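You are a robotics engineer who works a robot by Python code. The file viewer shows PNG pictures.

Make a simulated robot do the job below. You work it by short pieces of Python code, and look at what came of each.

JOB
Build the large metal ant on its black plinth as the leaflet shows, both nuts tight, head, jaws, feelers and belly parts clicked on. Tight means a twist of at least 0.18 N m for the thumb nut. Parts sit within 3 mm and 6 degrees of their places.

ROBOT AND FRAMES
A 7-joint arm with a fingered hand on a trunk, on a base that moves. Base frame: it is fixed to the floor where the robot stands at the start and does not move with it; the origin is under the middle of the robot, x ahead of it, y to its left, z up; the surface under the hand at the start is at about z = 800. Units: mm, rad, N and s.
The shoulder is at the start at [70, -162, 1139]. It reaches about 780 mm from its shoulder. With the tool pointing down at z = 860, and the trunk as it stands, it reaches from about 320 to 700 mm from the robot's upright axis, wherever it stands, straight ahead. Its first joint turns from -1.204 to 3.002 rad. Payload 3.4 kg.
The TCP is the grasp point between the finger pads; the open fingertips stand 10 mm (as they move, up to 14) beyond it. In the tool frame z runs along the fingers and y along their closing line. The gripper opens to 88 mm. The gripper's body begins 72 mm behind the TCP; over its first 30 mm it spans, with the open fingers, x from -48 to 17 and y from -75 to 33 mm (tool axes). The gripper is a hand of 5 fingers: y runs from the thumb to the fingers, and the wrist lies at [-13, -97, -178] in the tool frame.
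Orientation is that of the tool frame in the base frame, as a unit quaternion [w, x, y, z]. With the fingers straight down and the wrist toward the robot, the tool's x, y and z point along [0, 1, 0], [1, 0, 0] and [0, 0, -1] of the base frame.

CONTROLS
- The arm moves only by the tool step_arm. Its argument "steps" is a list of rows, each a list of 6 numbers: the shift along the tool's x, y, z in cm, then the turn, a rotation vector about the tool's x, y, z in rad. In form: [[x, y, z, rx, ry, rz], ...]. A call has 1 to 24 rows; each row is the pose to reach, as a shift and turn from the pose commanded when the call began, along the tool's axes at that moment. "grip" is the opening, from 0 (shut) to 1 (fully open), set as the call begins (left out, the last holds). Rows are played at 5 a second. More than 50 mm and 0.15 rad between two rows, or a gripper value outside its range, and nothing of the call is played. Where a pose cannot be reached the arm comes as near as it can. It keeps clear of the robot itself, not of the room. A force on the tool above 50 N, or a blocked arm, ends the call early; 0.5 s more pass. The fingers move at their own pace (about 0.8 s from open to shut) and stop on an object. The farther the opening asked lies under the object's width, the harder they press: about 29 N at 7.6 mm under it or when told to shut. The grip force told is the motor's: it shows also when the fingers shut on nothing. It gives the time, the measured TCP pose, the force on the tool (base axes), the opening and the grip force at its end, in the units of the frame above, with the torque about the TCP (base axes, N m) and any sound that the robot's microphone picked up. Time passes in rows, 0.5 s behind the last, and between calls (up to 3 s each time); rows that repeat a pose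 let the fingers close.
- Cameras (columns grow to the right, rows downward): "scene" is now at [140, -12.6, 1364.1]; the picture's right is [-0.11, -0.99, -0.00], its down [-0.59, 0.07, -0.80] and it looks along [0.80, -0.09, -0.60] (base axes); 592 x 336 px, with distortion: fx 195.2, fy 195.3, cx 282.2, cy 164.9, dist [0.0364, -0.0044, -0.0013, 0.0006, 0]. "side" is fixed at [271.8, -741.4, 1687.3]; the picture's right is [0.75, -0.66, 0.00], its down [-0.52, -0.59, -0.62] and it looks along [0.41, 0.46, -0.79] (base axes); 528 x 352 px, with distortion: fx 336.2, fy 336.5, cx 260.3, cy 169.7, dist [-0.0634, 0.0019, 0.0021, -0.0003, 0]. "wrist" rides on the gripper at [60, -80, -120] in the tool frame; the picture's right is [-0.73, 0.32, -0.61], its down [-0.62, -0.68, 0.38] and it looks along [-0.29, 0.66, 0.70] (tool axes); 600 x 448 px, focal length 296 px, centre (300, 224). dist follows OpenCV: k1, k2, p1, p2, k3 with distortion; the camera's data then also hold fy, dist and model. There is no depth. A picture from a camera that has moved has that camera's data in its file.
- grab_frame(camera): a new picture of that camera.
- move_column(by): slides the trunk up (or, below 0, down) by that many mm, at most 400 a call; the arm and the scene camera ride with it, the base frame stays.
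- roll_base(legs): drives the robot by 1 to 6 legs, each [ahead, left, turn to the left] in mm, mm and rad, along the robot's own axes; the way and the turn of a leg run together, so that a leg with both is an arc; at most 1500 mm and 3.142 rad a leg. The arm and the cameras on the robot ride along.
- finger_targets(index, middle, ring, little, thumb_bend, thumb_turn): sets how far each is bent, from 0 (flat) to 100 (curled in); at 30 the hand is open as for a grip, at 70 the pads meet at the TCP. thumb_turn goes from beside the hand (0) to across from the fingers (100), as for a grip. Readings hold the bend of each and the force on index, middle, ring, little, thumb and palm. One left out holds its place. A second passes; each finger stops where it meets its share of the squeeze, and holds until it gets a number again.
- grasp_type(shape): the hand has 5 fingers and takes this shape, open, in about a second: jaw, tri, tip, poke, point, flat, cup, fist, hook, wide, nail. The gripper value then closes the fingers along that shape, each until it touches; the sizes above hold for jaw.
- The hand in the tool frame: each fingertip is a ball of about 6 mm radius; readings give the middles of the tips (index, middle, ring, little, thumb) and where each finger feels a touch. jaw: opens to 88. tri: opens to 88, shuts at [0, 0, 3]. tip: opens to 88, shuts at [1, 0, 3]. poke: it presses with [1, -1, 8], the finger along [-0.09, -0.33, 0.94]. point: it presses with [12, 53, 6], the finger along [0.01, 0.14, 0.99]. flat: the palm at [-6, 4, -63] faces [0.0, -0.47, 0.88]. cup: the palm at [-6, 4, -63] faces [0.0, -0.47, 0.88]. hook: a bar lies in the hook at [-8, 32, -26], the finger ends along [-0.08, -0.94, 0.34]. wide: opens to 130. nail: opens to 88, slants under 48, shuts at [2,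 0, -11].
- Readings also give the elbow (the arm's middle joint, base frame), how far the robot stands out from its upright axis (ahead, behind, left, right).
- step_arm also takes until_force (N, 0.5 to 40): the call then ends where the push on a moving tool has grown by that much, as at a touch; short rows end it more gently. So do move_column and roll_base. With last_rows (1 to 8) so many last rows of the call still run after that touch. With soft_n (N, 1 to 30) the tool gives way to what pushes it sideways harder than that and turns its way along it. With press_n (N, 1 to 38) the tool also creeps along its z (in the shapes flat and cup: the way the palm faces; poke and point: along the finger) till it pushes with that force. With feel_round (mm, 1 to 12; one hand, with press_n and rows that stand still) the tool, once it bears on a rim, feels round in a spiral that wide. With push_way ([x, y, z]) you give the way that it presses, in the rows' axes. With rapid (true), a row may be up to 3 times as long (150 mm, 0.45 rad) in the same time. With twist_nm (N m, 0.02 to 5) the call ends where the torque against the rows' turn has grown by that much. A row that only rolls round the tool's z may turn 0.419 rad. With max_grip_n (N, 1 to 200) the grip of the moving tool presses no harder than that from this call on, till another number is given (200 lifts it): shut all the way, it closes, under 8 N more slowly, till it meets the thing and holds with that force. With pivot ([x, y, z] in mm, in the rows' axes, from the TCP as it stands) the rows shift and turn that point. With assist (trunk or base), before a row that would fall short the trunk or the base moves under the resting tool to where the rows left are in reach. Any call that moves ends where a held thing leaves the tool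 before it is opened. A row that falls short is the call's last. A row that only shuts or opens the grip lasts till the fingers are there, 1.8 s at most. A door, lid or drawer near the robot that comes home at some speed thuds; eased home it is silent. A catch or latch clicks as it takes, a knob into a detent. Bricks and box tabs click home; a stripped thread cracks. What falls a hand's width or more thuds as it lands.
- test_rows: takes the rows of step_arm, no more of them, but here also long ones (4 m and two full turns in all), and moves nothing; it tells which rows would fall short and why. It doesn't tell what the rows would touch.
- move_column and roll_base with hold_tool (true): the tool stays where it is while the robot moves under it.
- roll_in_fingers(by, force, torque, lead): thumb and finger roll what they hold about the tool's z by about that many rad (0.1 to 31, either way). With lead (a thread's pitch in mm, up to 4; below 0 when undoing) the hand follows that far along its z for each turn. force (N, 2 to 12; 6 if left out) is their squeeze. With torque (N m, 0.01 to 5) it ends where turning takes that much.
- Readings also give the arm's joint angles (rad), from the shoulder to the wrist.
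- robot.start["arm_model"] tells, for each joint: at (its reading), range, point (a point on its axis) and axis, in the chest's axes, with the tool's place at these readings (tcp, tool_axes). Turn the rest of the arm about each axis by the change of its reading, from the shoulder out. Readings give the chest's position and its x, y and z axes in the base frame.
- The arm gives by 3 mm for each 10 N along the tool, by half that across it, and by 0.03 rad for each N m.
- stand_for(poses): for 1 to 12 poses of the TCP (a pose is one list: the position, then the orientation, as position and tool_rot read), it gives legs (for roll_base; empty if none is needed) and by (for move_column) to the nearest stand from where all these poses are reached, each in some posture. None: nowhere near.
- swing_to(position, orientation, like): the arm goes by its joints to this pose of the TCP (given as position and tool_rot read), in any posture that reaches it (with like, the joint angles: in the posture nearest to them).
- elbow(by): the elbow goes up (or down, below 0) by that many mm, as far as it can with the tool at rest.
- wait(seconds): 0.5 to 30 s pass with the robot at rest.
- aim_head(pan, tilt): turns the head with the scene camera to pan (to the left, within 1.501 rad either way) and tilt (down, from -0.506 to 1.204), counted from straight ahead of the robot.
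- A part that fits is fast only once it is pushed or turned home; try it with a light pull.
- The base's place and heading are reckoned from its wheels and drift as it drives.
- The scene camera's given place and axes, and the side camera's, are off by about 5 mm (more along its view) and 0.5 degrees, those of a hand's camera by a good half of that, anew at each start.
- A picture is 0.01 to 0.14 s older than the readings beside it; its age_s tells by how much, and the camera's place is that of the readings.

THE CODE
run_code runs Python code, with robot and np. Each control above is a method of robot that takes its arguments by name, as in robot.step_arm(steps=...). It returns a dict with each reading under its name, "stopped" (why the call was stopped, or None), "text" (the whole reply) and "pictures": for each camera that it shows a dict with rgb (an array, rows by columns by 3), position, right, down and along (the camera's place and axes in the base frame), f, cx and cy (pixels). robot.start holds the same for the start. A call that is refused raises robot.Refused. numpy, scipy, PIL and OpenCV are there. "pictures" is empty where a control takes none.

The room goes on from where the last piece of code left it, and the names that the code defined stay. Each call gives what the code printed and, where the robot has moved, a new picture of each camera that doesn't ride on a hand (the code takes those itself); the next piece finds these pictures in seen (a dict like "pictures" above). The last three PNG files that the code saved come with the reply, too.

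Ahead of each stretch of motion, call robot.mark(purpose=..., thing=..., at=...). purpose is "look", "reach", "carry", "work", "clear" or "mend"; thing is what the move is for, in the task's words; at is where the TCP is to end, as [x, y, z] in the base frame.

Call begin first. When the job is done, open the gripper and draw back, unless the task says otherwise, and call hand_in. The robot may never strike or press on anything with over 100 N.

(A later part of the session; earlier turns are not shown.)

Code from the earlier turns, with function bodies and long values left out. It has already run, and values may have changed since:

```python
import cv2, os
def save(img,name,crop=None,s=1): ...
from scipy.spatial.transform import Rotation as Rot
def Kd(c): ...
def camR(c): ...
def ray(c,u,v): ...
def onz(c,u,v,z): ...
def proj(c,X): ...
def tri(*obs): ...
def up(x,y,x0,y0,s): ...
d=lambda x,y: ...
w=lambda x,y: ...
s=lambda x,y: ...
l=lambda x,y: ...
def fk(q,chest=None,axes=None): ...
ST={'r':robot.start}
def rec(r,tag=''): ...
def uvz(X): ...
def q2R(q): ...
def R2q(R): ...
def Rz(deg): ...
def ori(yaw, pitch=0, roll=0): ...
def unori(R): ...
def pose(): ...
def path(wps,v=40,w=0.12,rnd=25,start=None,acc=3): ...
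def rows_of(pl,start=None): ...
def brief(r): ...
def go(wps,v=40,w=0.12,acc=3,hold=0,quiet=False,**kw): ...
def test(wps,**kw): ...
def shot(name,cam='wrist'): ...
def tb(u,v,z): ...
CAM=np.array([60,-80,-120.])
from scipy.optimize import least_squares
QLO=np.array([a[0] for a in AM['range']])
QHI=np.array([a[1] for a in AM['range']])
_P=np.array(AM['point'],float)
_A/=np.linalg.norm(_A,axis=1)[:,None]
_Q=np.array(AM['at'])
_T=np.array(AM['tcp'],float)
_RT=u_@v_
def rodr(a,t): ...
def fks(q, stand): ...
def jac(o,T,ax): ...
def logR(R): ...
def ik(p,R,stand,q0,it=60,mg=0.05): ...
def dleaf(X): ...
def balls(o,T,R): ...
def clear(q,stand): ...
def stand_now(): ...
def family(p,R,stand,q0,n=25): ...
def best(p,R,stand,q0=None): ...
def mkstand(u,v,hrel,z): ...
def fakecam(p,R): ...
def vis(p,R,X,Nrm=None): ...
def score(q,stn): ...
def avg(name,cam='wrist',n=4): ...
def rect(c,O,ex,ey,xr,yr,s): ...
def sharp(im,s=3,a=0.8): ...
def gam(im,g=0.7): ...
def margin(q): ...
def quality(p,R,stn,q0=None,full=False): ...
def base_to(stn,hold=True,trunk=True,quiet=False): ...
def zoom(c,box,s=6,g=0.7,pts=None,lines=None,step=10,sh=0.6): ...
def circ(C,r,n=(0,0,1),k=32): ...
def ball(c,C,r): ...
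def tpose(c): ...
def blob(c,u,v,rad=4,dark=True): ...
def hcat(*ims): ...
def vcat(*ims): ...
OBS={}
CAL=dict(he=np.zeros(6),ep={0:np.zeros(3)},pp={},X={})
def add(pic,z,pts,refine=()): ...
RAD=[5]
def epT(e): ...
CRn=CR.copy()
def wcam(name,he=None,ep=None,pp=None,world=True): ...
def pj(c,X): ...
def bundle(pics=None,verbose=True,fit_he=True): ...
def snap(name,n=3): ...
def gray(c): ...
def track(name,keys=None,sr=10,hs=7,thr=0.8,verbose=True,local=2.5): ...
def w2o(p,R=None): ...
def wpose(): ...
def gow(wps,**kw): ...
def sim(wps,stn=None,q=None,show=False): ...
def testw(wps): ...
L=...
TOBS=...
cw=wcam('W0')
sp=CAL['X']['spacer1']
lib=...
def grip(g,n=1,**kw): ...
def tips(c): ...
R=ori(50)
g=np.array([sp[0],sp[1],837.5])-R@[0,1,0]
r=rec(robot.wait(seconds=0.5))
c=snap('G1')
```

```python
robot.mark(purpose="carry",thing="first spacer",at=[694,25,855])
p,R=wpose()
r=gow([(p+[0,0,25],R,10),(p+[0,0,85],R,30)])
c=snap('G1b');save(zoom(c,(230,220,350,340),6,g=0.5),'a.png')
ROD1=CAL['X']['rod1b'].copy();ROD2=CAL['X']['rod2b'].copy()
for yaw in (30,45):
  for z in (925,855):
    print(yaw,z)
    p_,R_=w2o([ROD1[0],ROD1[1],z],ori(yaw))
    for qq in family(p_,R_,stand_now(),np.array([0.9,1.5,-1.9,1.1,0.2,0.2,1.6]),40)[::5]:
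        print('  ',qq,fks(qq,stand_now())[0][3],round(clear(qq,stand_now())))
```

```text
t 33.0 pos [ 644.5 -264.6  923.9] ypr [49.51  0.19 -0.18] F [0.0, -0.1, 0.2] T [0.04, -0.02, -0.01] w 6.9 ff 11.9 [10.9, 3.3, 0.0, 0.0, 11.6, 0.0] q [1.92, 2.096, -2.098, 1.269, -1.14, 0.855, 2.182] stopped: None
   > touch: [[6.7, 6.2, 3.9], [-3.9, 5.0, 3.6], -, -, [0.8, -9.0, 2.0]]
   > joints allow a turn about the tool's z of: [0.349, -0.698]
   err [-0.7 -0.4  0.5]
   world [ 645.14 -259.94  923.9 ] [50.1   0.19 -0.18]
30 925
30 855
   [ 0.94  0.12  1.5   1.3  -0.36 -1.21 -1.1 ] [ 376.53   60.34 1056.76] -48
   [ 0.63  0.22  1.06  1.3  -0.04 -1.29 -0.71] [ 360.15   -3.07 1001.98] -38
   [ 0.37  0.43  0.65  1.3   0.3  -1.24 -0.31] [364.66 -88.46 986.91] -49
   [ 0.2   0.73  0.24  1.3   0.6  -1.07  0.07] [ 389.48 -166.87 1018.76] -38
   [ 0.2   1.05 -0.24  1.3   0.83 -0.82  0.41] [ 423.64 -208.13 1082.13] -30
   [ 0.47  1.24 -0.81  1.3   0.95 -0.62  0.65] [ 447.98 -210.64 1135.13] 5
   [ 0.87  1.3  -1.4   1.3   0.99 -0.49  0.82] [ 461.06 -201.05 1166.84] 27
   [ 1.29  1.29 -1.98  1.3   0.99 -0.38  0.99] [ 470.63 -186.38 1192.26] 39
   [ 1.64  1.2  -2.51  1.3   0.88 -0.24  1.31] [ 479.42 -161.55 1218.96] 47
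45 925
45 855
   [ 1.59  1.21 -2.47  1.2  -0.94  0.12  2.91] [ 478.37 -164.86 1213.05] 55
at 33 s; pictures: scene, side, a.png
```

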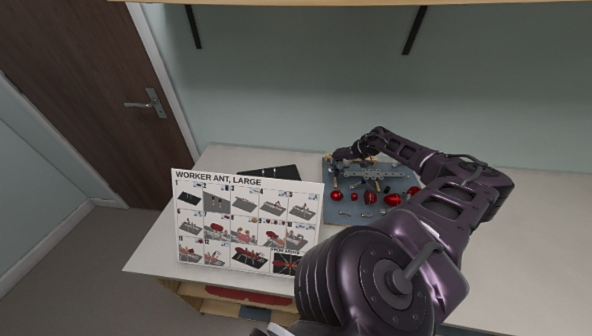

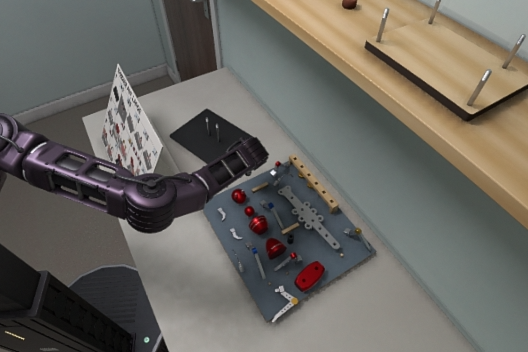

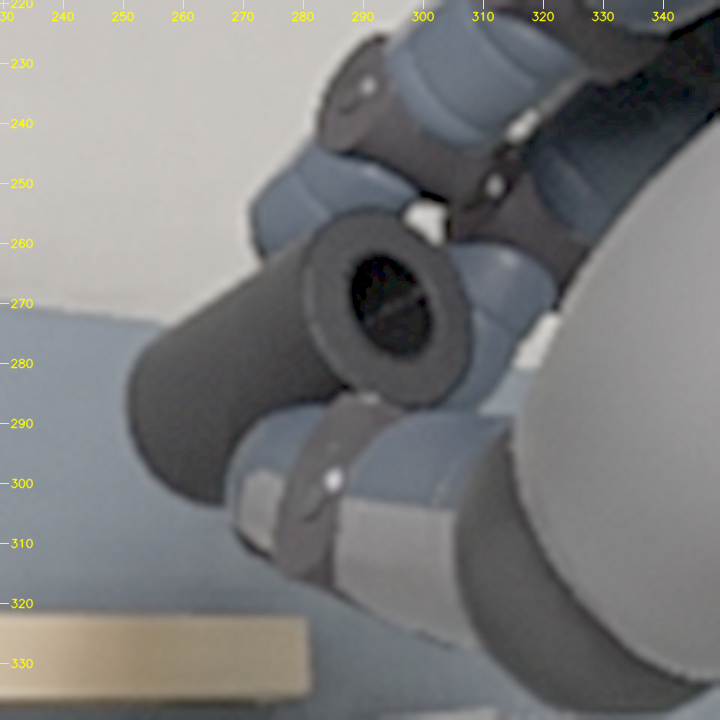

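```python
lib=r'''
from scipy.optimize import brentq
_S=_P[1].copy();_W=_P[5].copy();_WT=_RT.T@(_W-_T)
def sub1(a,p,q):
    p=p-a*(a@p);q=q-a*(a@q);return np.arctan2(a@np.cross(p,q),p@q)
def dec3(Rm,a1,a2,a3):
    p=a3;q=Rm@a3;c=a1@a2;al=(c*(a2@p)-a1@q)/(c*c-1);be=(c*(a1@q)-a2@p)/(c*c-1);n=np.cross(a1,a2)
    g2=(1-al*al-be*be-2*al*be*c)/(n@n)
    if g2<0: g2=0
    out=[]
    for sg in (1,-1):
        z=al*a1+be*a2+sg*np.sqrt(g2)*n;t2=sub1(a2,p,z);t1=sub1(a1,z,q);R3=(rodr(a1,t1)@rodr(a2,t2)).T@Rm
        out.append(np.array([t1,t2,sub1(a3,a2,R3@a2)]))
    return out
def wrap(q,i0):
    mid=(QLO[i0:i0+3]+QHI[i0:i0+3])/2;return (q-mid+np.pi)%(2*np.pi)-np.pi+mid
def _w4(q4): return _P[3]+rodr(_A[3],q4-_Q[3])@(_W-_P[3])-_S
def frame2(a,b):
    a=a/np.linalg.norm(a);b=b-a*(a@b);b/=np.linalg.norm(b);return np.c_[a,b,np.cross(a,b)]
def aik(p,R,stand,psis,mg=0.03):
    # psi (deg): 0 elbow straight up, >0 elbow to the right
    Rb=Rz(stand[2]);t=np.array([stand[0],stand[1],stand[3]],float)+Rb@np.array([-3.7,-2.,0])
    pc=Rb.T@(np.array(p,float)-t);Rc=Rb.T@R;wv=pc+Rc@_WT-_S;d=np.linalg.norm(wv)
    f=lambda a:np.linalg.norm(_w4(a))-d
    if f(0.22)<0 or f(QHI[3])>0: return []
    q4=brentq(f,0.22,QHI[3]);F0=frame2(_w4(q4),_P[3]-_S);n=wv/d;out=[]
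    for ps in psis:
        e=rodr(n,np.radians(ps))@np.array([0,0,1.]);Ru=frame2(wv,e)@F0.T
        Rw=(Ru@rodr(_A[3],q4-_Q[3])).T@Rc@_RT.T;ws=[wrap(x+_Q[4:],4) for x in dec3(Rw,*_A[4:])]
        for a in dec3(Ru,*_A[:3]):
            a=wrap(a+_Q[:3],0)
            for b in ws:
                q=np.r_[a,q4,b]
                if (q>QLO+mg).all() and (q<QHI-mg).all(): out.append((ps,q))
    return out
def swivel(q,stand=None):
    o=fks(q,[0,0,0,0])[0];n=o[5]-o[1];n/=np.linalg.norm(n);return np.degrees(sub1(n,np.array([0,0,1.]),o[3]-o[1]))
def postures(p,R,stand=None,psis=range(-40,121,10),world=True):
    stand=stand_now() if stand is None else stand
    if world: p,R=w2o(p,R)
    for ps,q in aik(p,R,stand,psis): print('  psi',ps,q,'clear',round(clear(q,stand)),'margin %.2f'%margin(q),'elbow',uvz(fks(q,stand)[0][3]).round())
def hand_cam(name):
    c=wcam(name);he=CAL['he'];M=CRn@Rot.from_rotvec(he[3:]).as_matrix()
    return dict(position=CAM+he[:3],right=M[:,0],down=M[:,1],along=M[:,2],M=M,f=296.3,cx=300.,cy=224.,rgb=c['rgb'],r=c['r'],tp=np.zeros(3),tR=np.eye(3))
def dpoly(P_,L):
    a=L[:-1][None];b=L[1:][None];p=P_[:,None];ab=b-a;t=np.clip(((p-a)*ab).sum(-1)/((ab*ab).sum(-1)+1e-9),0,1);d=p-(a+ab*t[...,None]);n=np.linalg.norm(d,axis=-1);i=n.argmin(1);k=np.arange(len(P_))
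    return n[k,i]*np.sign(ab[0,i,0]*d[k,i,1]-ab[0,i,1]*d[k,i,0])
def hull(P_):
    h=cv2.convexHull(np.array(P_,np.float32))[:,0,:].astype(float);return np.vstack([h,h[:1]])
def zp(z,pts): return np.array([up(x,y,*z) for x,y in pts])
'''
open('lib9.py','w').write(lib); exec(lib)
q=np.array(ST['r']['joint angles']);print(swivel(q),aik(*pose(),stand_now(),[swivel(q)]))
for yaw in (25,45):
    print(yaw);postures([ROD1[0],ROD1[1],925],ori(yaw))
h=hand_cam('G1b');z=(230,220,6)
top=zp(z,[(305,290),(330,222),(370,207),(430,235),(470,330),(455,385),(412,409),(350,380)])
bore=zp(z,[(351,300),(378,253),(415,272),(432,325),(405,357),(368,342)])
sil=zp(z,[(280,258),(220,296),(160,335),(128,400),(145,462),(185,496),(222,505)])
def cylm(x):
    C=x[:3];a=np.array([x[3],x[4],1]);a/=np.linalg.norm(a);T=pj(h,circ(C,x[5],a));B=pj(h,circ(C+a*x[7],x[5],a));return T,pj(h,circ(C,x[6],a)),hull(np.r_[T,B])
def f(x):
    T,Bo,H=cylm(x);a=np.array([x[3],x[4],1]);g=x[:3]+a*(3-x[2])
    return np.r_[dpoly(top,T)/.4,dpoly(bore,Bo)/.4,dpoly(sil,H)/.4,(x[2]+6.3)/.7,(x[7]-35)/1,(g[:2]-[1.2,-.8])/1.5]
sol=least_squares(f,[1,0,-6,0,0,8.7,4.6,35]);x=sol.x;print(x,np.degrees(x[3:5]),sol.fun.std(),'bottom',x[:3]+x[7]*np.r_[x[3:5],1])
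save(zoom(h,(230,220,350,340),6,g=0.5,lines=list(cylm(x))),'a.png')
```

```text
84.74117500084374 [(np.float64(84.74117500084374), array([ 1.96,  2.07, -2.13,  1.22,  2.02, -0.86, -0.98])), (np.float64(84.74117500084374), array([ 1.96,  2.07, -2.13,  1.22, -1.12,  0.86,  2.16]))]
25
  psi -40 [ 1.82  0.35  2.37  1.48 -1.02 -0.65 -1.82] clear 67 margin 0.20 elbow [ 426.  134. 1284.]
  psi -40 [1.82 0.35 2.37 1.48 2.13 0.65 1.32] clear 67 margin 0.20 elbow [ 426.  134. 1284.]
  psi -30 [ 1.9   0.43  2.48  1.48 -1.04 -0.54 -1.94] clear 73 margin 0.09 elbow [ 438.  112. 1300.]
  psi -30 [1.9  0.43 2.48 1.48 2.1  0.54 1.2 ] clear 73 margin 0.09 elbow [ 438.  112. 1300.]
  psi -10 [-1.11  2.53 -0.46  1.48 -0.99 -0.32 -2.25] clear 77 margin 0.04 elbow [ 462.   62. 1319.]
  psi -10 [-1.11  2.53 -0.46  1.48  2.15  0.32  0.89] clear 77 margin 0.04 elbow [ 462.   62. 1319.]
  psi 0 [-1.06  2.43 -0.35  1.48 -0.84 -0.22 -2.54] clear 77 margin 0.09 elbow [ 472.   35. 1322.]
  psi 0 [-1.06  2.43 -0.35  1.48  2.3   0.22  0.6 ] clear 77 margin 0.09 elbow [ 472.   35. 1322.]
  psi 10 [-1.01  2.32 -0.25  1.48  2.74  0.15  0.04] clear 77 margin 0.12 elbow [ 481.    7. 1319.]
  psi 20 [-0.98  2.22 -0.13  1.48  0.37 -0.14  2.28] clear 77 margin 0.17 elbow [ 488.  -21. 1312.]
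  psi 20 [-0.98  2.22 -0.13  1.48 -2.78  0.14 -0.86] clear 77 margin 0.09 elbow [ 488.  -21. 1312.]
  psi 30 [-0.97  2.11 -0.01  1.48  0.82 -0.22  1.69] clear 77 margin 0.18 elbow [ 494.  -47. 1300.]
  psi 30 [-0.97  2.11 -0.01  1.48 -2.32  0.22 -1.45] clear 77 margin 0.18 elbow [ 494.  -47. 1300.]
  psi 40 [-0.98  2.    0.14  1.48  0.99 -0.32  1.4 ] clear 77 margin 0.17 elbow [ 497.  -72. 1284.]
  psi 40 [-0.98  2.    0.14  1.48 -2.15  0.32 -1.74] clear 77 margin 0.17 elbow [ 497.  -72. 1284.]
  psi 50 [-1.05  1.9   0.35  1.48  1.04 -0.43  1.22] clear 77 margin 0.10 elbow [ 498.  -93. 1264.]
  psi 50 [-1.05  1.9   0.35  1.48 -2.1   0.43 -1.93] clear 77 margin 0.10 elbow [ 498.  -93. 1264.]
  psi 60 [ 1.9   1.34 -2.47  1.48  1.04 -0.53  1.08] clear 73 margin 0.09 elbow [ 498. -111. 1241.]
  psi 60 [ 1.9   1.34 -2.47  1.48 -2.1   0.53 -2.06] clear 73 margin 0.09 elbow [ 498. -111. 1241.]
  psi 70 [ 1.45  1.4  -1.9   1.48  1.02 -0.64  0.96] clear 67 margin 0.67 elbow [ 495. -125. 1215.]
  psi 70 [ 1.45  1.4  -1.9   1.48 -2.12  0.64 -2.18] clear 67 margin 0.67 elbow [ 495. -125. 1215.]
  psi 80 [ 0.8   1.4  -1.13  1.48  0.98 -0.75  0.85] clear 55 margin 0.66 elbow [ 490. -135. 1188.]
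  psi 80 [ 0.8   1.4  -1.13  1.48 -2.16  0.75 -2.29] clear 55 margin 0.66 elbow [ 490. -135. 1188.]
  psi 90 [ 0.41  1.32 -0.6   1.48  0.93 -0.85  0.75] clear 38 margin 0.56 elbow [ 483. -141. 1160.]
  psi 90 [ 0.41  1.32 -0.6   1.48 -2.21  0.85 -2.39] clear 38 margin 0.56 elbow [ 483. -141. 1160.]
  psi 100 [ 0.25  1.23 -0.31  1.48  0.87 -0.95  0.65] clear 17 margin 0.46 elbow [ 474. -141. 1131.]
  psi 100 [ 0.25  1.23 -0.31  1.48 -2.27  0.95 -2.49] clear 17 margin 0.46 elbow [ 474. -141. 1131.]
  psi 110 [ 0.19  1.12 -0.12  1.48  0.8  -1.04  0.55] clear -3 margin 0.37 elbow [ 464. -136. 1104.]
  psi 110 [ 0.19  1.12 -0.12  1.48 -2.34  1.04 -2.59] clear -3 margin 0.37 elbow [ 464. -136. 1104.]
  psi 120 [ 0.18  1.01  0.03  1.48  0.73 -1.13  0.45] clear -24 margin 0.28 elbow [ 453. -127. 1079.]
  psi 120 [ 0.18  1.01  0.03  1.48 -2.41  1.13 -2.69] clear -24 margin 0.28 elbow [ 453. -127. 1079.]
45
  psi -40 [ 1.8   0.44  2.36  1.36 -1.21 -0.86 -1.97] clear 82 margin 0.21 elbow [ 444.  112. 1275.]
  psi -40 [1.8  0.44 2.36 1.36 1.93 0.86 1.18] clear 82 margin 0.21 elbow [ 444.  112. 1275.]
  psi -30 [ 1.88  0.52  2.47  1.36 -1.3  -0.74 -2.02] clear 82 margin 0.10 elbow [ 454.   92. 1290.]
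  psi -30 [1.88 0.52 2.47 1.36 1.84 0.74 1.12] clear 82 margin 0.10 elbow [ 454.   92. 1290.]
  psi 0 [-1.08  2.36 -0.36  1.36 -1.63 -0.39 -2.08] clear 82 margin 0.07 elbow [ 481.   18. 1310.]
  psi 0 [-1.08  2.36 -0.36  1.36  1.51  0.39  1.06] clear 82 margin 0.07 elbow [ 481.   18. 1310.]
  psi 10 [-1.04  2.26 -0.25  1.36 -1.81 -0.28 -2.03] clear 82 margin 0.12 elbow [ 487.   -8. 1308.]
  psi 10 [-1.04  2.26 -0.25  1.36  1.33  0.28  1.11] clear 82 margin 0.12 elbow [ 487.   -8. 1308.]
  psi 20 [-1.    2.16 -0.13  1.36 -2.15 -0.17 -1.82] clear 82 margin 0.15 elbow [ 492.  -34. 1301.]
  psi 20 [-1.    2.16 -0.13  1.36  0.99  0.17  1.33] clear 82 margin 0.15 elbow [ 492.  -34. 1301.]
  psi 30 [-0.99  2.06 -0.    1.36  0.09  0.1   2.1 ] clear 82 margin 0.16 elbow [ 496.  -58. 1290.]
  psi 40 [-1.01  1.96  0.16  1.36  2.23 -0.15 -0.16] clear 82 margin 0.14 elbow [ 498.  -81. 1275.]
  psi 50 [-1.09  1.87  0.37  1.36  1.85 -0.26  0.1 ] clear 82 margin 0.06 elbow [ 498. -101. 1257.]
  psi 60 [ 1.84  1.36 -2.42  1.36  1.65 -0.38  0.17] clear 82 margin 0.15 elbow [ 497. -117. 1235.]
  psi 70 [ 1.36  1.42 -1.8   1.36  1.52 -0.49  0.17] clear 74 margin 0.77 elbow [ 493. -130. 1211.]
  psi 70 [ 1.36  1.42 -1.8   1.36 -1.62  0.49 -2.97] clear 74 margin 0.03 elbow [ 493. -130. 1211.]
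  psi 80 [ 0.73  1.4  -1.04  1.36  1.41 -0.61  0.15] clear 60 margin 0.80 elbow [ 488. -139. 1186.]
  psi 90 [ 0.38  1.33 -0.55  1.36  1.31 -0.73  0.11] clear 43 margin 0.69 elbow [ 482. -143. 1160.]
  psi 100 [ 0.24  1.24 -0.27  1.36  1.22 -0.84  0.06] clear 25 margin 0.57 elbow [ 474. -143. 1134.]
  psi 110 [ 0.19  1.14 -0.09  1.36  1.13 -0.95  0.  ] clear 6 margin 0.47 elbow [ 466. -138. 1109.]
  psi 120 [ 0.19  1.04  0.06  1.36  1.04 -1.05 -0.06] clear -12 margin 0.36 elbow [ 456. -129. 1085.]
[ 1.   0.  -6.  -0.  -0.   8.7  4.6 35. ] [-0.23 -0.01] 4.028127438890794 bottom [ 0.86 -0.   29.  ]
at 33 s; pictures: a.png
```

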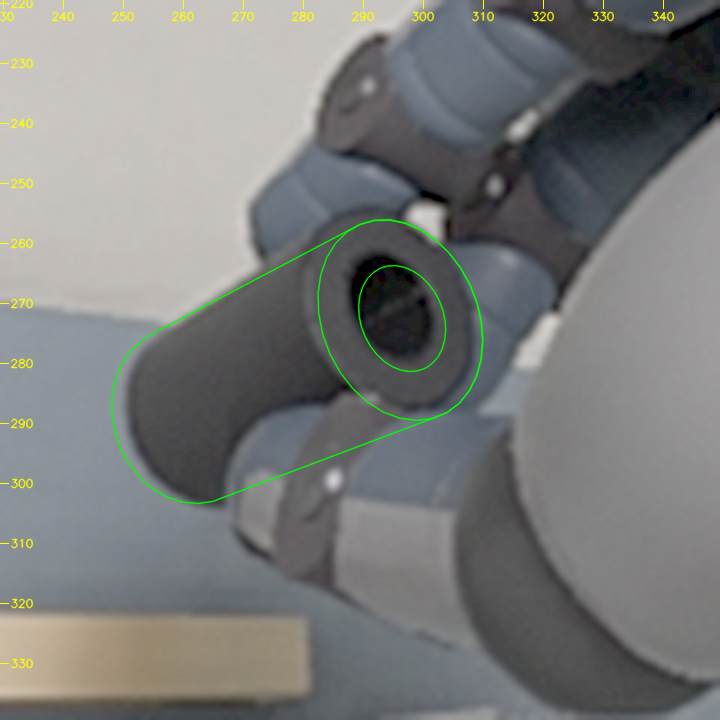

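```python
lib=r'''
def hull(P_):
    P_=np.array(P_,float);i=cv2.convexHull(P_.astype(np.float32),returnPoints=False)[:,0];h=P_[i];return np.vstack([h,h[:1]])
def simswing(q1,q0=None,n=11):
    q0=np.array(ST['r']['joint angles']) if q0 is None else q0;st=stand_now()
    for t in np.linspace(0,1,n):
        q=q0+(np.array(q1)-q0)*t;o,T,R,_=fks(q,st);B=balls(o,T,R);print('  %.1f'%t,uvz(T).round(),unori(R).round(),'clear',round(clear(q,st)),'lowest',round((B[:,2]-B[:,3]).min()))
def swingw(p,R,like):
    p,R=w2o(p,R);r=rec(robot.swing_to(position=[float(a) for a in p],orientation=R2q(R),like=[float(a) for a in like]));brief(r);p,R=wpose();print('   world',p,unori(R),'psi',round(swivel(np.array(r['joint angles']))));return r
'''
open('lib10.py','w').write(lib); exec(lib)
sol=least_squares(f,[1,0,-6,0,0,8.7,4.6,35]);x=sol.x;print(x,np.degrees(x[3:5]),sol.fun.std(),'bottom',x[:3]+x[7]*np.r_[x[3:5],1])
save(zoom(h,(230,220,350,340),6,g=0.5,lines=list(cylm(x))),'a.png')
postures([ROD1[0],ROD1[1],858],ori(45),psis=range(50,91,10))
tq=aik(*w2o([ROD1[0],ROD1[1]-15,945],ori(45)),stand_now(),[66]);print(tq)
simswing([q for _,q in tq if q[5]<0][0])
```

```text
[ 2.43  0.26 -6.08 -0.07 -0.02  8.68  4.42 32.75] [-3.87 -0.89] 0.9358992121950747 bottom [ 0.22 -0.25 26.68]
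  psi 50 [ 1.48  1.26 -2.27  1.21  1.89 -0.19 -0.01] clear 52 margin 0.29 elbow [ 499.  -86. 1205.]
  psi 60 [ 1.2   1.3  -1.86  1.21  1.66 -0.29  0.08] clear 44 margin 0.71 elbow [ 496. -101. 1187.]
  psi 70 [ 0.86  1.3  -1.38  1.21  1.52 -0.4   0.09] clear 32 margin 0.91 elbow [ 490. -113. 1167.]
  psi 80 [ 0.56  1.27 -0.94  1.21  1.4  -0.51  0.06] clear 17 margin 0.91 elbow [ 483. -121. 1146.]
  psi 90 [ 0.37  1.2  -0.61  1.21  1.3  -0.61  0.02] clear 3 margin 0.80 elbow [ 475. -126. 1124.]
[(66, array([ 1.93,  1.44, -2.4 ,  1.4 ,  1.63, -0.47,  0.13]))]
  0.0 [ 675. -144.  927.] [49.  0. -0.] clear 133 lowest 942
  0.1 [697. -82. 954.] [54. 12. -2.] clear 116 lowest 973
  0.2 [717. -30. 983.] [56. 23. -5.] clear 109 lowest 1003
  0.3 [ 736.   10. 1008.] [55. 30. -7.] clear 112 lowest 1027
  0.4 [ 754.   40. 1025.] [52. 35. -8.] clear 110 lowest 1044
  0.5 [ 768.   63. 1031.] [48. 36. -9.] clear 102 lowest 1047
  0.6 [ 774.   80. 1025.] [43. 34. -8.] clear 95 lowest 1044
  0.7 [ 771.   95. 1009.] [40. 28. -7.] clear 91 lowest 1029
  0.8 [755. 108. 987.] [39. 20. -6.] clear 90 lowest 1007
  0.9 [725. 121. 964.] [40. 10. -4.] clear 90 lowest 983
  1.0 [684. 134. 945.] [44. -0. -0.] clear 83 lowest 960
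at 33 s; pictures: a.png
```

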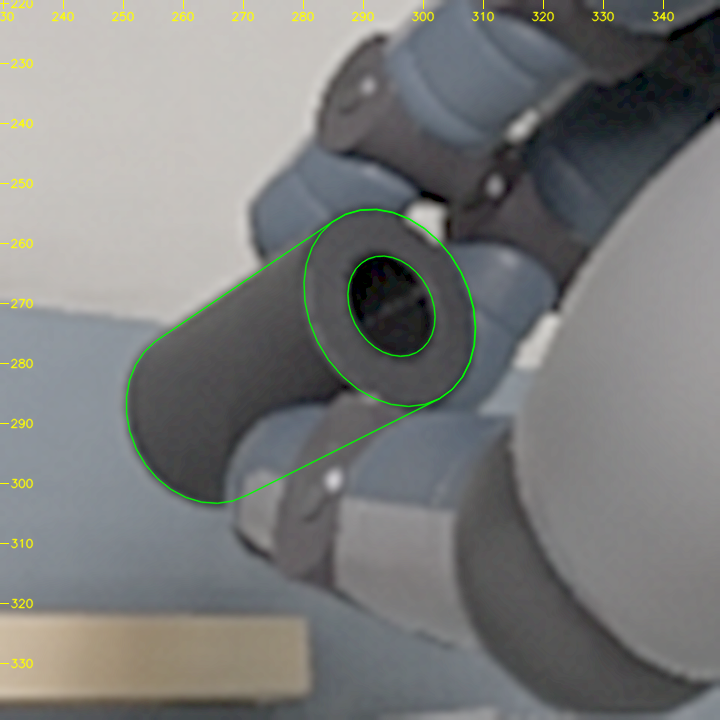

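```python
lib=r'''
def align(R,a):
    # turn R the least so that the tool-frame axis a points straight down
    a=np.array(a,float);a/=np.linalg.norm(a);w=R@a;n=np.cross(w,[0,0,-1.]);s=np.linalg.norm(n)
    return R if s<1e-9 else Rot.from_rotvec(n/s*np.arcsin(s)).as_matrix()@R
'''
open('lib11.py','w').write(lib); exec(lib)
c5=wcam('T5');z=(125,265,5);s5=zp(z,[(528,185),(545,143),(590,112),(545,235),(600,257)])
g_=lambda x:dpoly(s5,hull(np.r_[pj(c5,circ(sp,8.68)),pj(c5,circ(sp-[0,0,x[0]],8.68))]))
s_=least_squares(g_,[34]);print('length',s_.x,s_.fun)
Lsp=s_.x[0]
f2=lambda y:f(np.r_[y,Lsp]);x=np.r_[least_squares(f2,x[:7]).x,Lsp];print(x,np.degrees(x[3:5]))
ax=np.r_[x[3:5],1];ax/=np.linalg.norm(ax);bot=x[:3]+ax*Lsp;print('bottom',bot)
Rp=align(ori(45),ax);pt=np.array([ROD1[0],ROD1[1],906])-Rp@bot;print(pt,unori(Rp))
tq=[q for _,q in aik(*w2o(pt,Rp),stand_now(),[66]) if q[5]<0];print(tq)
r=swingw(pt,Rp,tq[0])
c=snap('P1');h=hand_cam('P1')
L=[pj(c,circ([k[0],k[1],zz],4)) for k in (ROD1,ROD2) for zz in (808.5,890)]
save(c['rgb'],'a.png',None,2);save(zoom(c,(170,220,350,400),5,g=0.5,lines=L+list(cylm(x))),'b.png')
```

```text
length [30.02] [ 0.06  0.55 -0.04 -0.25 -0.52]
[ 2.51  0.11 -6.25 -0.04 -0.06  8.76  4.51 30.02] [-2.45 -3.53]
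bottom [ 1.23 -1.74 23.69]
[696.08  23.27 929.68] [44.92  3.53  2.44]
[array([ 1.57,  1.43, -2.07,  1.37,  1.67, -0.37,  0.09])]
Traceback (most recent call last):
  File "code34", line 17, in <module>
    r=swingw(pt,Rp,tq[0])
Refused: it found no way there; nothing moved
at 33 s; pictures: scene, side
```

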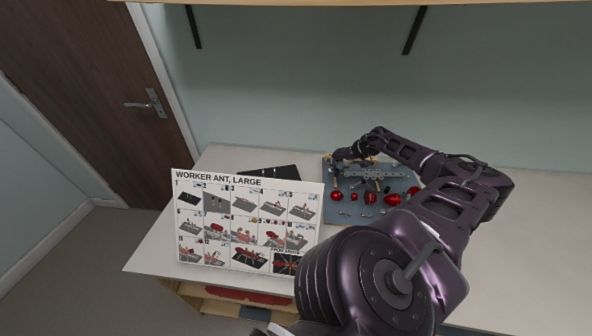

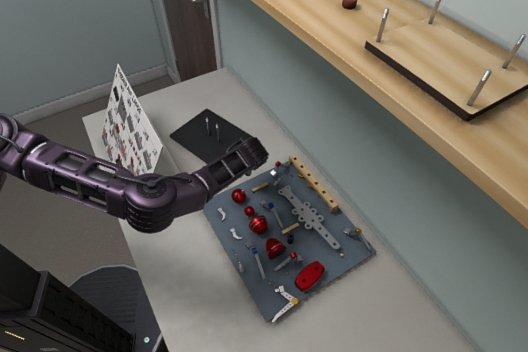

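```python
for dz,dy,ps in ((25,-10,66),(50,-20,70)):
    pt2=pt+[0,dy,dz]
    tq=[q for _,q in aik(*w2o(pt2,Rp),stand_now(),[ps,ps+4,ps+8]) if q[5]<0];print(tq)
    try:
        r=swingw(pt2,Rp,tq[0]);break
    except robot.Refused as e: print('refused',e)
```

```text
[array([ 2.06,  1.46, -2.53,  1.41,  1.72, -0.41,  0.06]), array([-1.08,  1.68,  0.61,  1.41,  1.72, -0.41,  0.06]), array([ 1.75,  1.49, -2.16,  1.41,  1.65, -0.46,  0.07]), array([ 1.2 ,  1.5 , -1.56,  1.41,  1.6 , -0.5 ,  0.08])]
refused it found no way there; nothing moved
[array([-0.6 ,  1.65,  0.22,  1.44,  1.71, -0.49,  0.04]), array([-0.89,  1.61,  0.56,  1.44,  1.65, -0.54,  0.05]), array([ 0.7 ,  1.55, -0.98,  1.44,  1.6 , -0.59,  0.05])]
refused it found no way there; nothing moved
at 33 s; pictures: scene, side
```

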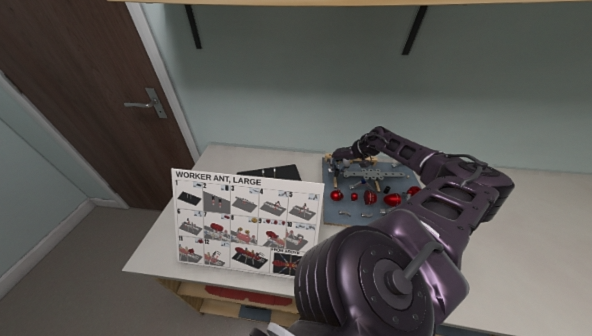

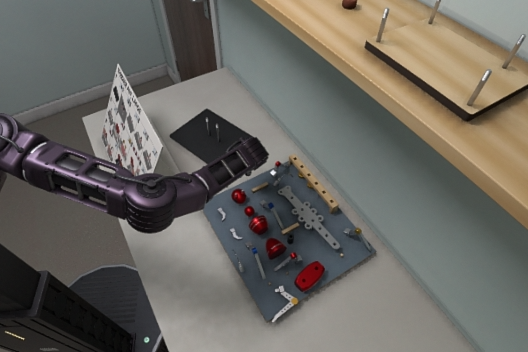

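```python
for pm,ps in (([690,-110,965],75),([670,-190,975],80)):
    tq=[q for _,q in aik(*w2o(pm,ori(45)),stand_now(),[ps,ps+4,ps+8,ps-4]) if q[5]<0 and q[0]>0];print(tq)
    try:
        simswing(tq[0],n=6);r=swingw(pm,ori(45),tq[0]);break
    except robot.Refused as e: print('refused',e)
```

```text
[array([ 1.59,  1.75, -1.92,  1.41,  1.82, -0.62, -0.32]), array([ 1.8 ,  1.77, -2.06,  1.41,  1.76, -0.67, -0.3 ]), array([ 1.97,  1.79, -2.18,  1.41,  1.7 , -0.72, -0.29]), array([ 1.36,  1.74, -1.74,  1.41,  1.89, -0.58, -0.34])]
  0.0 [ 675. -144.  927.] [49.  0. -0.] clear 133 lowest 942
  0.2 [ 731.  -65. 1001.] [ 54.  25. -10.] clear 124 lowest 1022
  0.4 [ 784.  -40. 1055.] [ 49.  38. -18.] clear 139 lowest 1057
  0.6 [ 809.  -40. 1052.] [ 37.  34. -18.] clear 133 lowest 1061
  0.8 [ 783.  -27. 1005.] [ 32.  17. -13.] clear 122 lowest 1025
  1.0 [700.  15. 965.] [44. -0. -0.] clear 101 lowest 980
refused it found no way there; nothing moved
[array([ 1.67,  1.94, -1.91,  1.4 ,  1.91, -0.75, -0.56]), array([ 1.78,  1.95, -1.95,  1.4 ,  1.85, -0.79, -0.54]), array([ 1.88,  1.97, -1.99,  1.4 ,  1.78, -0.84, -0.52]), array([ 1.56,  1.93, -1.86,  1.4 ,  1.98, -0.7 , -0.58])]
  0.0 [ 675. -144.  927.] [49.  0. -0.] clear 133 lowest 942
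  0.2 [ 736.  -83. 1003.] [ 53.  27. -12.] clear 130 lowest 1023
  0.4 [ 792.  -87. 1055.] [ 45.  38. -22.] clear 149 lowest 1051
  0.6 [ 813. -116. 1047.] [ 30.  32. -22.] clear 152 lowest 1054
  0.8 [ 777. -115. 1000.] [ 28.  14. -15.] clear 142 lowest 1020
  1.0 [695. -67. 975.] [44. -0. -0.] clear 102 lowest 990
refused it found no way there; nothing moved
at 33 s; pictures: scene, side
```

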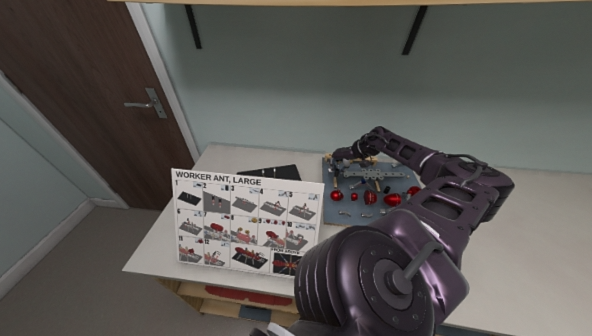

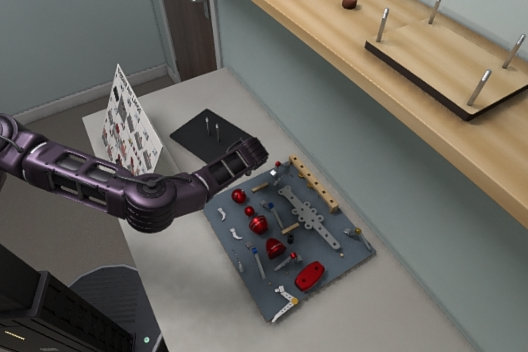

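```python
Rp=align(ori(62),ax);pt=np.array([ROD1[0],ROD1[1],903])-Rp@bot;print(pt,unori(Rp))
postures(pt,Rp,psis=range(50,91,10));postures(pt-[0,0,80],Rp,psis=range(40,91,10))
q=sim([([680,-100,950],ori(58)),(pt+[0,0,8],Rp)],show=True);print(swivel(q))
testw([([680,-100,950],ori(58)),(pt+[0,0,8],Rp),(pt-[0,0,80],Rp)])
```

```text
[696.41  23.86 926.68] [61.92  3.53  2.44]
  psi 60 [ 1.63  1.36 -2.21  1.17  2.51 -0.48 -0.9 ] clear 87 margin 0.35 elbow [ 497. -115. 1222.]
  psi 60 [ 1.63  1.36 -2.21  1.17 -0.63  0.48  2.24] clear 87 margin 0.35 elbow [ 497. -115. 1222.]
  psi 70 [ 1.2   1.39 -1.64  1.17  2.24 -0.56 -0.75] clear 75 margin 0.63 elbow [ 494. -125. 1202.]
  psi 70 [ 1.2   1.39 -1.64  1.17 -0.91  0.56  2.39] clear 75 margin 0.61 elbow [ 494. -125. 1202.]
  psi 80 [ 0.73  1.37 -1.03  1.17  2.02 -0.64 -0.66] clear 61 margin 0.77 elbow [ 489. -133. 1180.]
  psi 80 [ 0.73  1.37 -1.03  1.17 -1.13  0.64  2.48] clear 61 margin 0.52 elbow [ 489. -133. 1180.]
  psi 90 [ 0.45  1.31 -0.6   1.17  1.83 -0.74 -0.6 ] clear 46 margin 0.67 elbow [ 483. -136. 1158.]
  psi 90 [ 0.45  1.31 -0.6   1.17 -1.31  0.74  2.54] clear 46 margin 0.46 elbow [ 483. -136. 1158.]
  psi 40 [ 1.37  1.17 -2.33  0.94  0.17  0.45  1.6 ] clear 49 margin 0.24 elbow [ 498.  -65. 1187.]
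  psi 50 [ 1.21  1.21 -2.02  0.94 -0.16  0.45  1.8 ] clear 41 margin 0.55 elbow [ 496.  -78. 1175.]
  psi 60 [ 1.01  1.23 -1.67  0.94  2.67 -0.47 -1.16] clear 33 margin 0.20 elbow [ 492.  -90. 1162.]
  psi 60 [ 1.01  1.23 -1.67  0.94 -0.48  0.47  1.98] clear 33 margin 0.64 elbow [ 492.  -90. 1162.]
  psi 70 [ 0.79  1.23 -1.3   0.94  2.39 -0.52 -1.01] clear 23 margin 0.48 elbow [ 487.  -98. 1147.]
  psi 70 [ 0.79  1.23 -1.3   0.94 -0.76  0.52  2.13] clear 23 margin 0.64 elbow [ 487.  -98. 1147.]
  psi 80 [ 0.6   1.2  -0.97  0.94  2.15 -0.59 -0.91] clear 10 margin 0.64 elbow [ 481. -104. 1131.]
  psi 80 [ 0.6   1.2  -0.97  0.94 -1.    0.59  2.23] clear 10 margin 0.64 elbow [ 481. -104. 1131.]
  psi 90 [ 0.46  1.15 -0.68  0.94  1.94 -0.66 -0.84] clear -3 margin 0.64 elbow [ 475. -108. 1115.]
  psi 90 [ 0.46  1.15 -0.68  0.94 -1.2   0.66  2.3 ] clear -3 margin 0.64 elbow [ 475. -108. 1115.]
True [ 1.95  2.05 -2.14  1.24 -1.13  0.85  2.18] 130
True [ 1.94  2.01 -2.15  1.28 -1.14  0.82  2.24] 115
True [ 1.94  1.95 -2.17  1.31 -1.16  0.79  2.31] 100
True [ 1.94  1.87 -2.19  1.33 -1.16  0.76  2.37] 94
True [ 1.95  1.79 -2.23  1.34 -1.15  0.73  2.42] 95
True [ 1.96  1.69 -2.3   1.32 -1.09  0.67  2.44] 97
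True [ 1.95  1.58 -2.38  1.29 -0.96  0.59  2.4 ] 95
True [ 1.9   1.46 -2.43  1.25 -0.76  0.51  2.31] 93
True [ 1.82  1.38 -2.41  1.21 -0.62  0.48  2.24] 94
True [ 1.79  1.35 -2.39  1.19 -0.58  0.48  2.22] 94
sim ok True clear min 93 end 94 margin 0.13 elbow z max 1232 q end [ 1.79  1.35 -2.39  1.19 -0.58  0.48  2.22] rows 10
57.80027025527917
every row is in reach
at 33 s; pictures: scene, side
```

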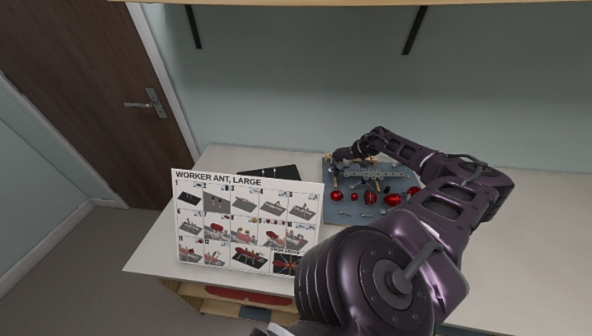

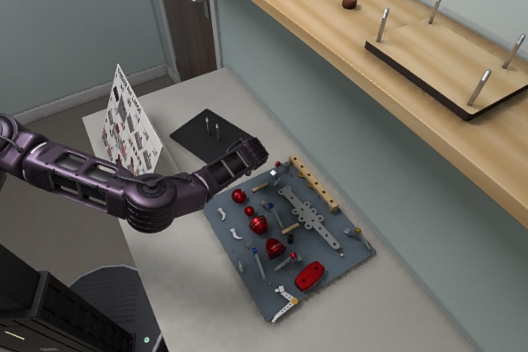

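```python
r=gow([([680,-100,950],ori(58)),(pt+[0,0,5],Rp)],v=35)
q=np.array(r['joint angles']);print('psi',swivel(q),'clear',clear(q,stand_now()))
c=snap('P1');h=hand_cam('P1')
L=[pj(c,circ([k[0],k[1],zz],4)) for k in (ROD1,ROD2) for zz in (808.5,890)]
save(c['rgb'],'a.png',None,2);save(zoom(c,(150,220,350,430),5,g=0.5,lines=L+list(cylm(x))),'b.png')
```

```text
t 35.8 pos [700.2  19.9 931.9] ypr [61.3   3.38  2.52] F [-0.5, -0.4, -0.2] T [0.03, 0.02, 0.02] w 7.2 ff 12.1 [9.9, 2.7, 0.0, 0.0, 10.4, 0.1] q [1.702, 1.403, -2.231, 1.241, -0.778, 0.489, 2.36] stopped: None
   > touch: [[5.0, 10.0, 3.8], [-2.8, 4.9, 5.8], -, -, [0.8, -7.1, 2.2]]
   > joints allow a turn about the tool's z of: [0.0, -0.698]
   err [1.51 1.25 0.22]
   world [697.91  25.12 931.9 ] [61.89  3.38  2.52]
psi 62.92419404133848 clear 85.5830595340324
at 36 s; pictures: scene, side, a.png, b.png
```

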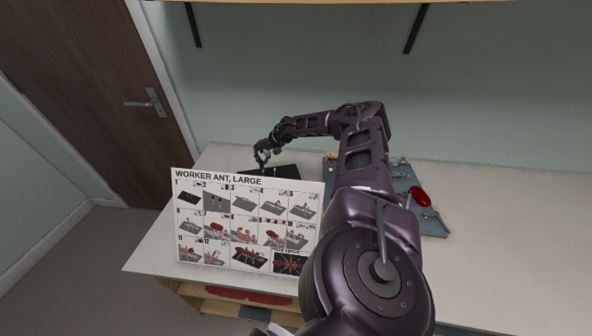

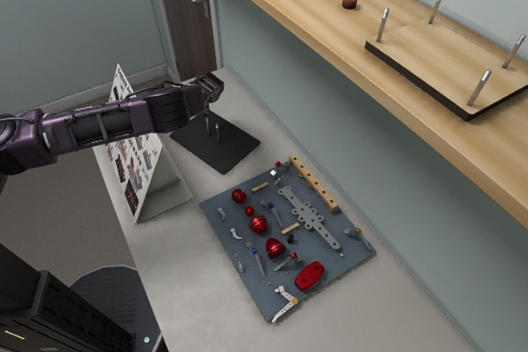

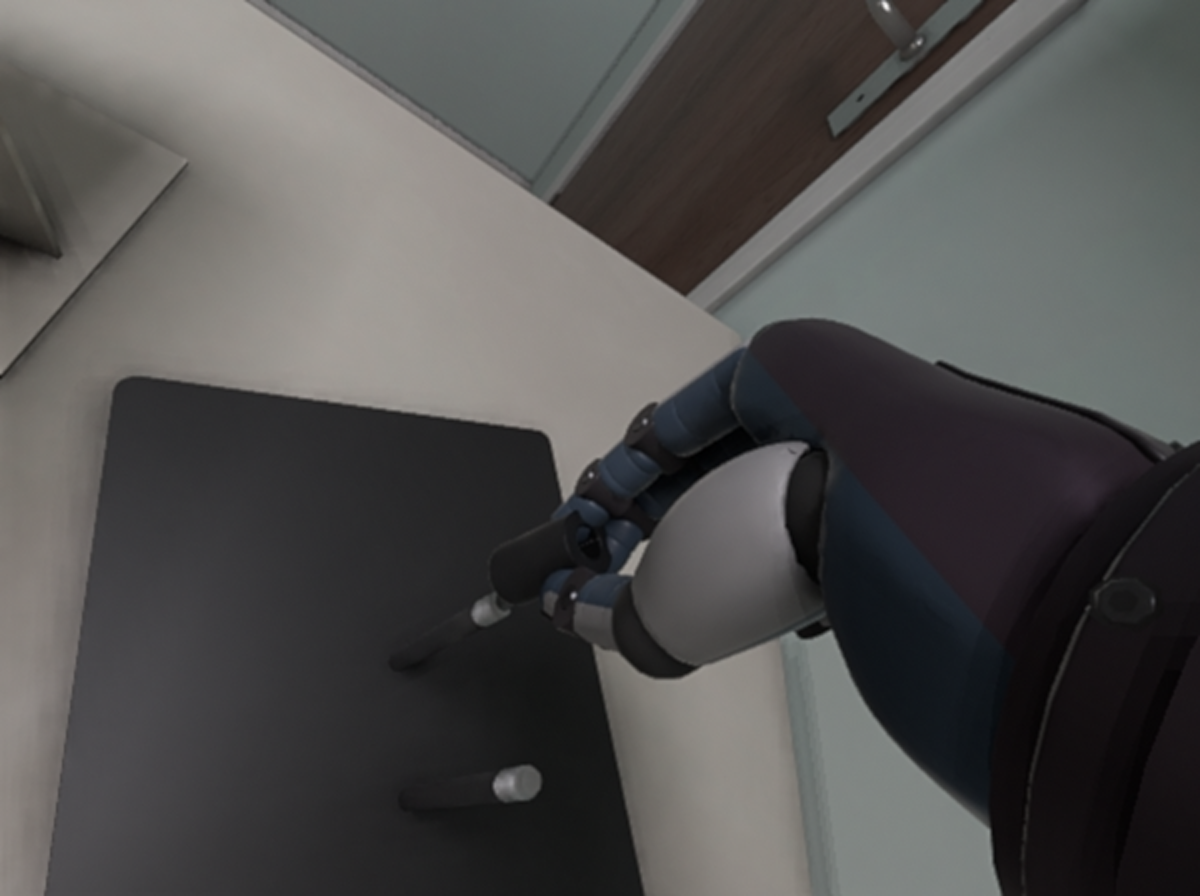

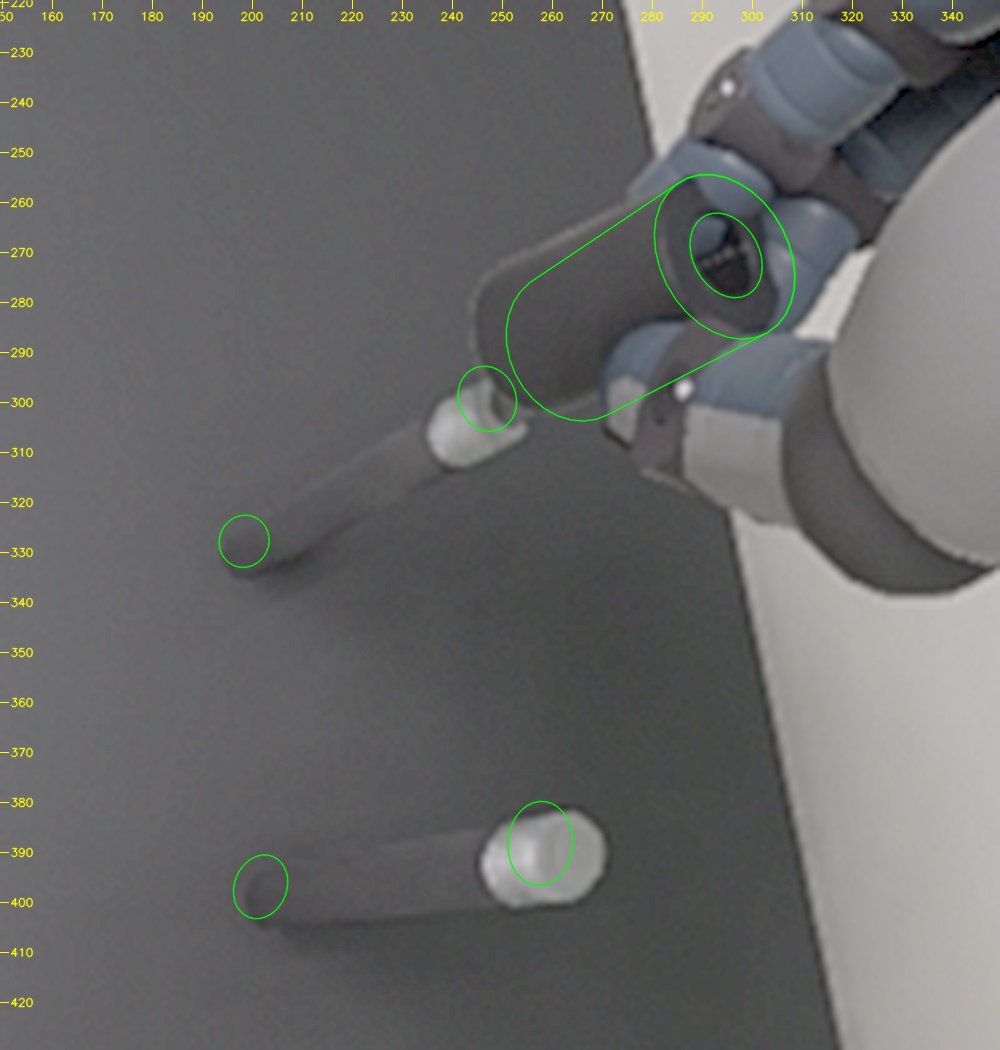

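```python
print(r['fingertips'],r['bend'])
c=snap('P1',n=8);h=hand_cam('P1')
save(hcat(zoom(c,(230,235,325,320),9,g=0.45),zoom(c,(235,370,285,412),9,g=0.8)),'a.png')
```

```text
[[5.3, 8.6, 3.9], [-6.9, 5.7, 2.3], [-21.7, -4.3, -55.7], [-31.2, -4.3, -59.1], [-1.2, -11.6, 2.7]] [67.0, 70.0, 100.0, 100.0, 64.0, 100.0]
at 36 s; pictures: a.png
```

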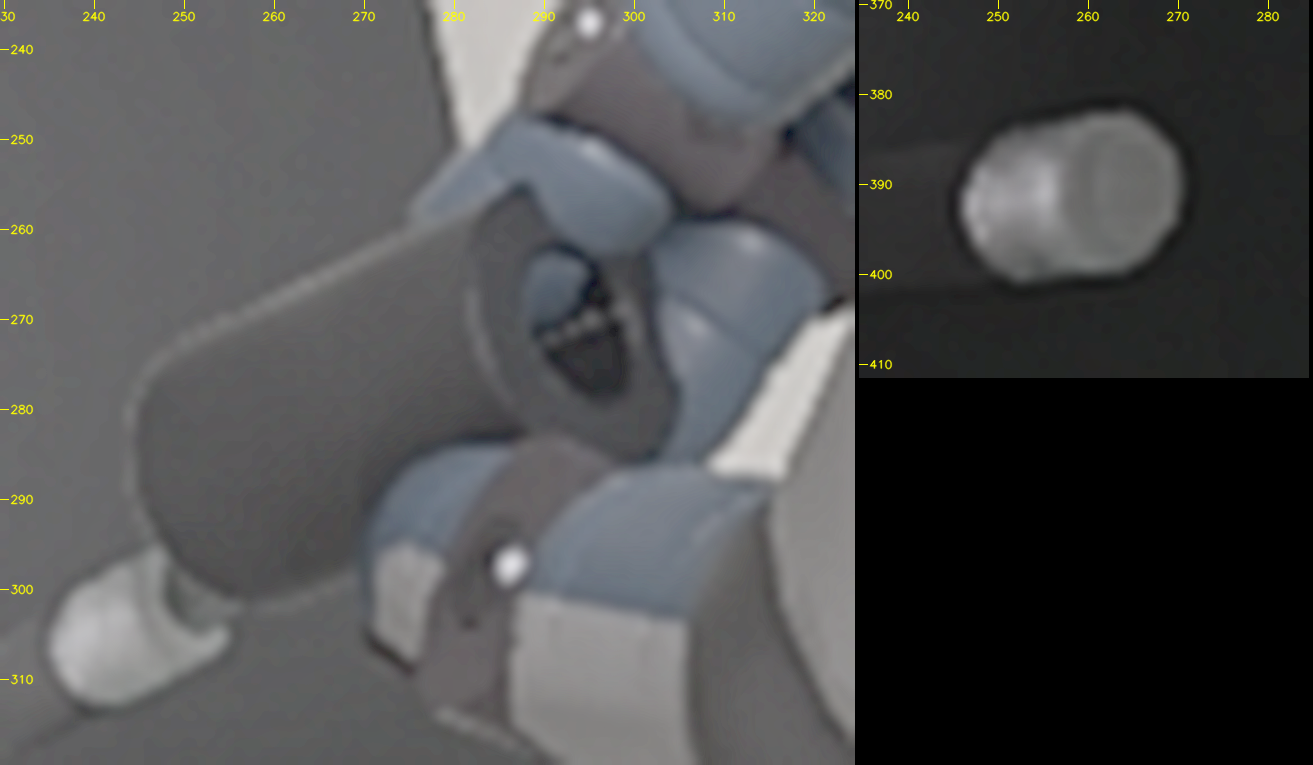

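```python
r=grip(0,n=3,max_grip_n=4)
c=snap('P1',n=6);h=hand_cam('P1')
save(hcat(zoom(c,(230,235,325,320),9,g=0.45),zoom(c,(235,370,285,412),9,g=0.8)),'a.png')
```

```text
t 37.7 pos [699.9  19.5 931.6] ypr [61.3   3.38  2.52] F [-0.7, -1.0, -0.4] T [-0.01, 0.01, -0.02] w 6.0 ff 3.8 [3.8, 0.5, 0.1, 0.0, 3.7, 0.0] q [1.702, 1.405, -2.231, 1.243, -0.78, 0.489, 2.36] stopped: None
   > mean force: [-0.03, 0.0, -0.1]
   > touch: [[8.0, 7.2, 4.2], [-2.6, 4.1, 2.2], -, -, [0.9, -7.2, 2.5]]
   > joints allow a turn about the tool's z of: [0.0, -0.698]
   tips [[8.2, 7.5, 3.7], [-6.8, 7.0, 1.9], [-21.5, -4.1, -52.4], [-30.9, -5.4, -57.4], [-0.3, -12.4, 3.0]]
at 38 s; pictures: scene, side, a.png
```

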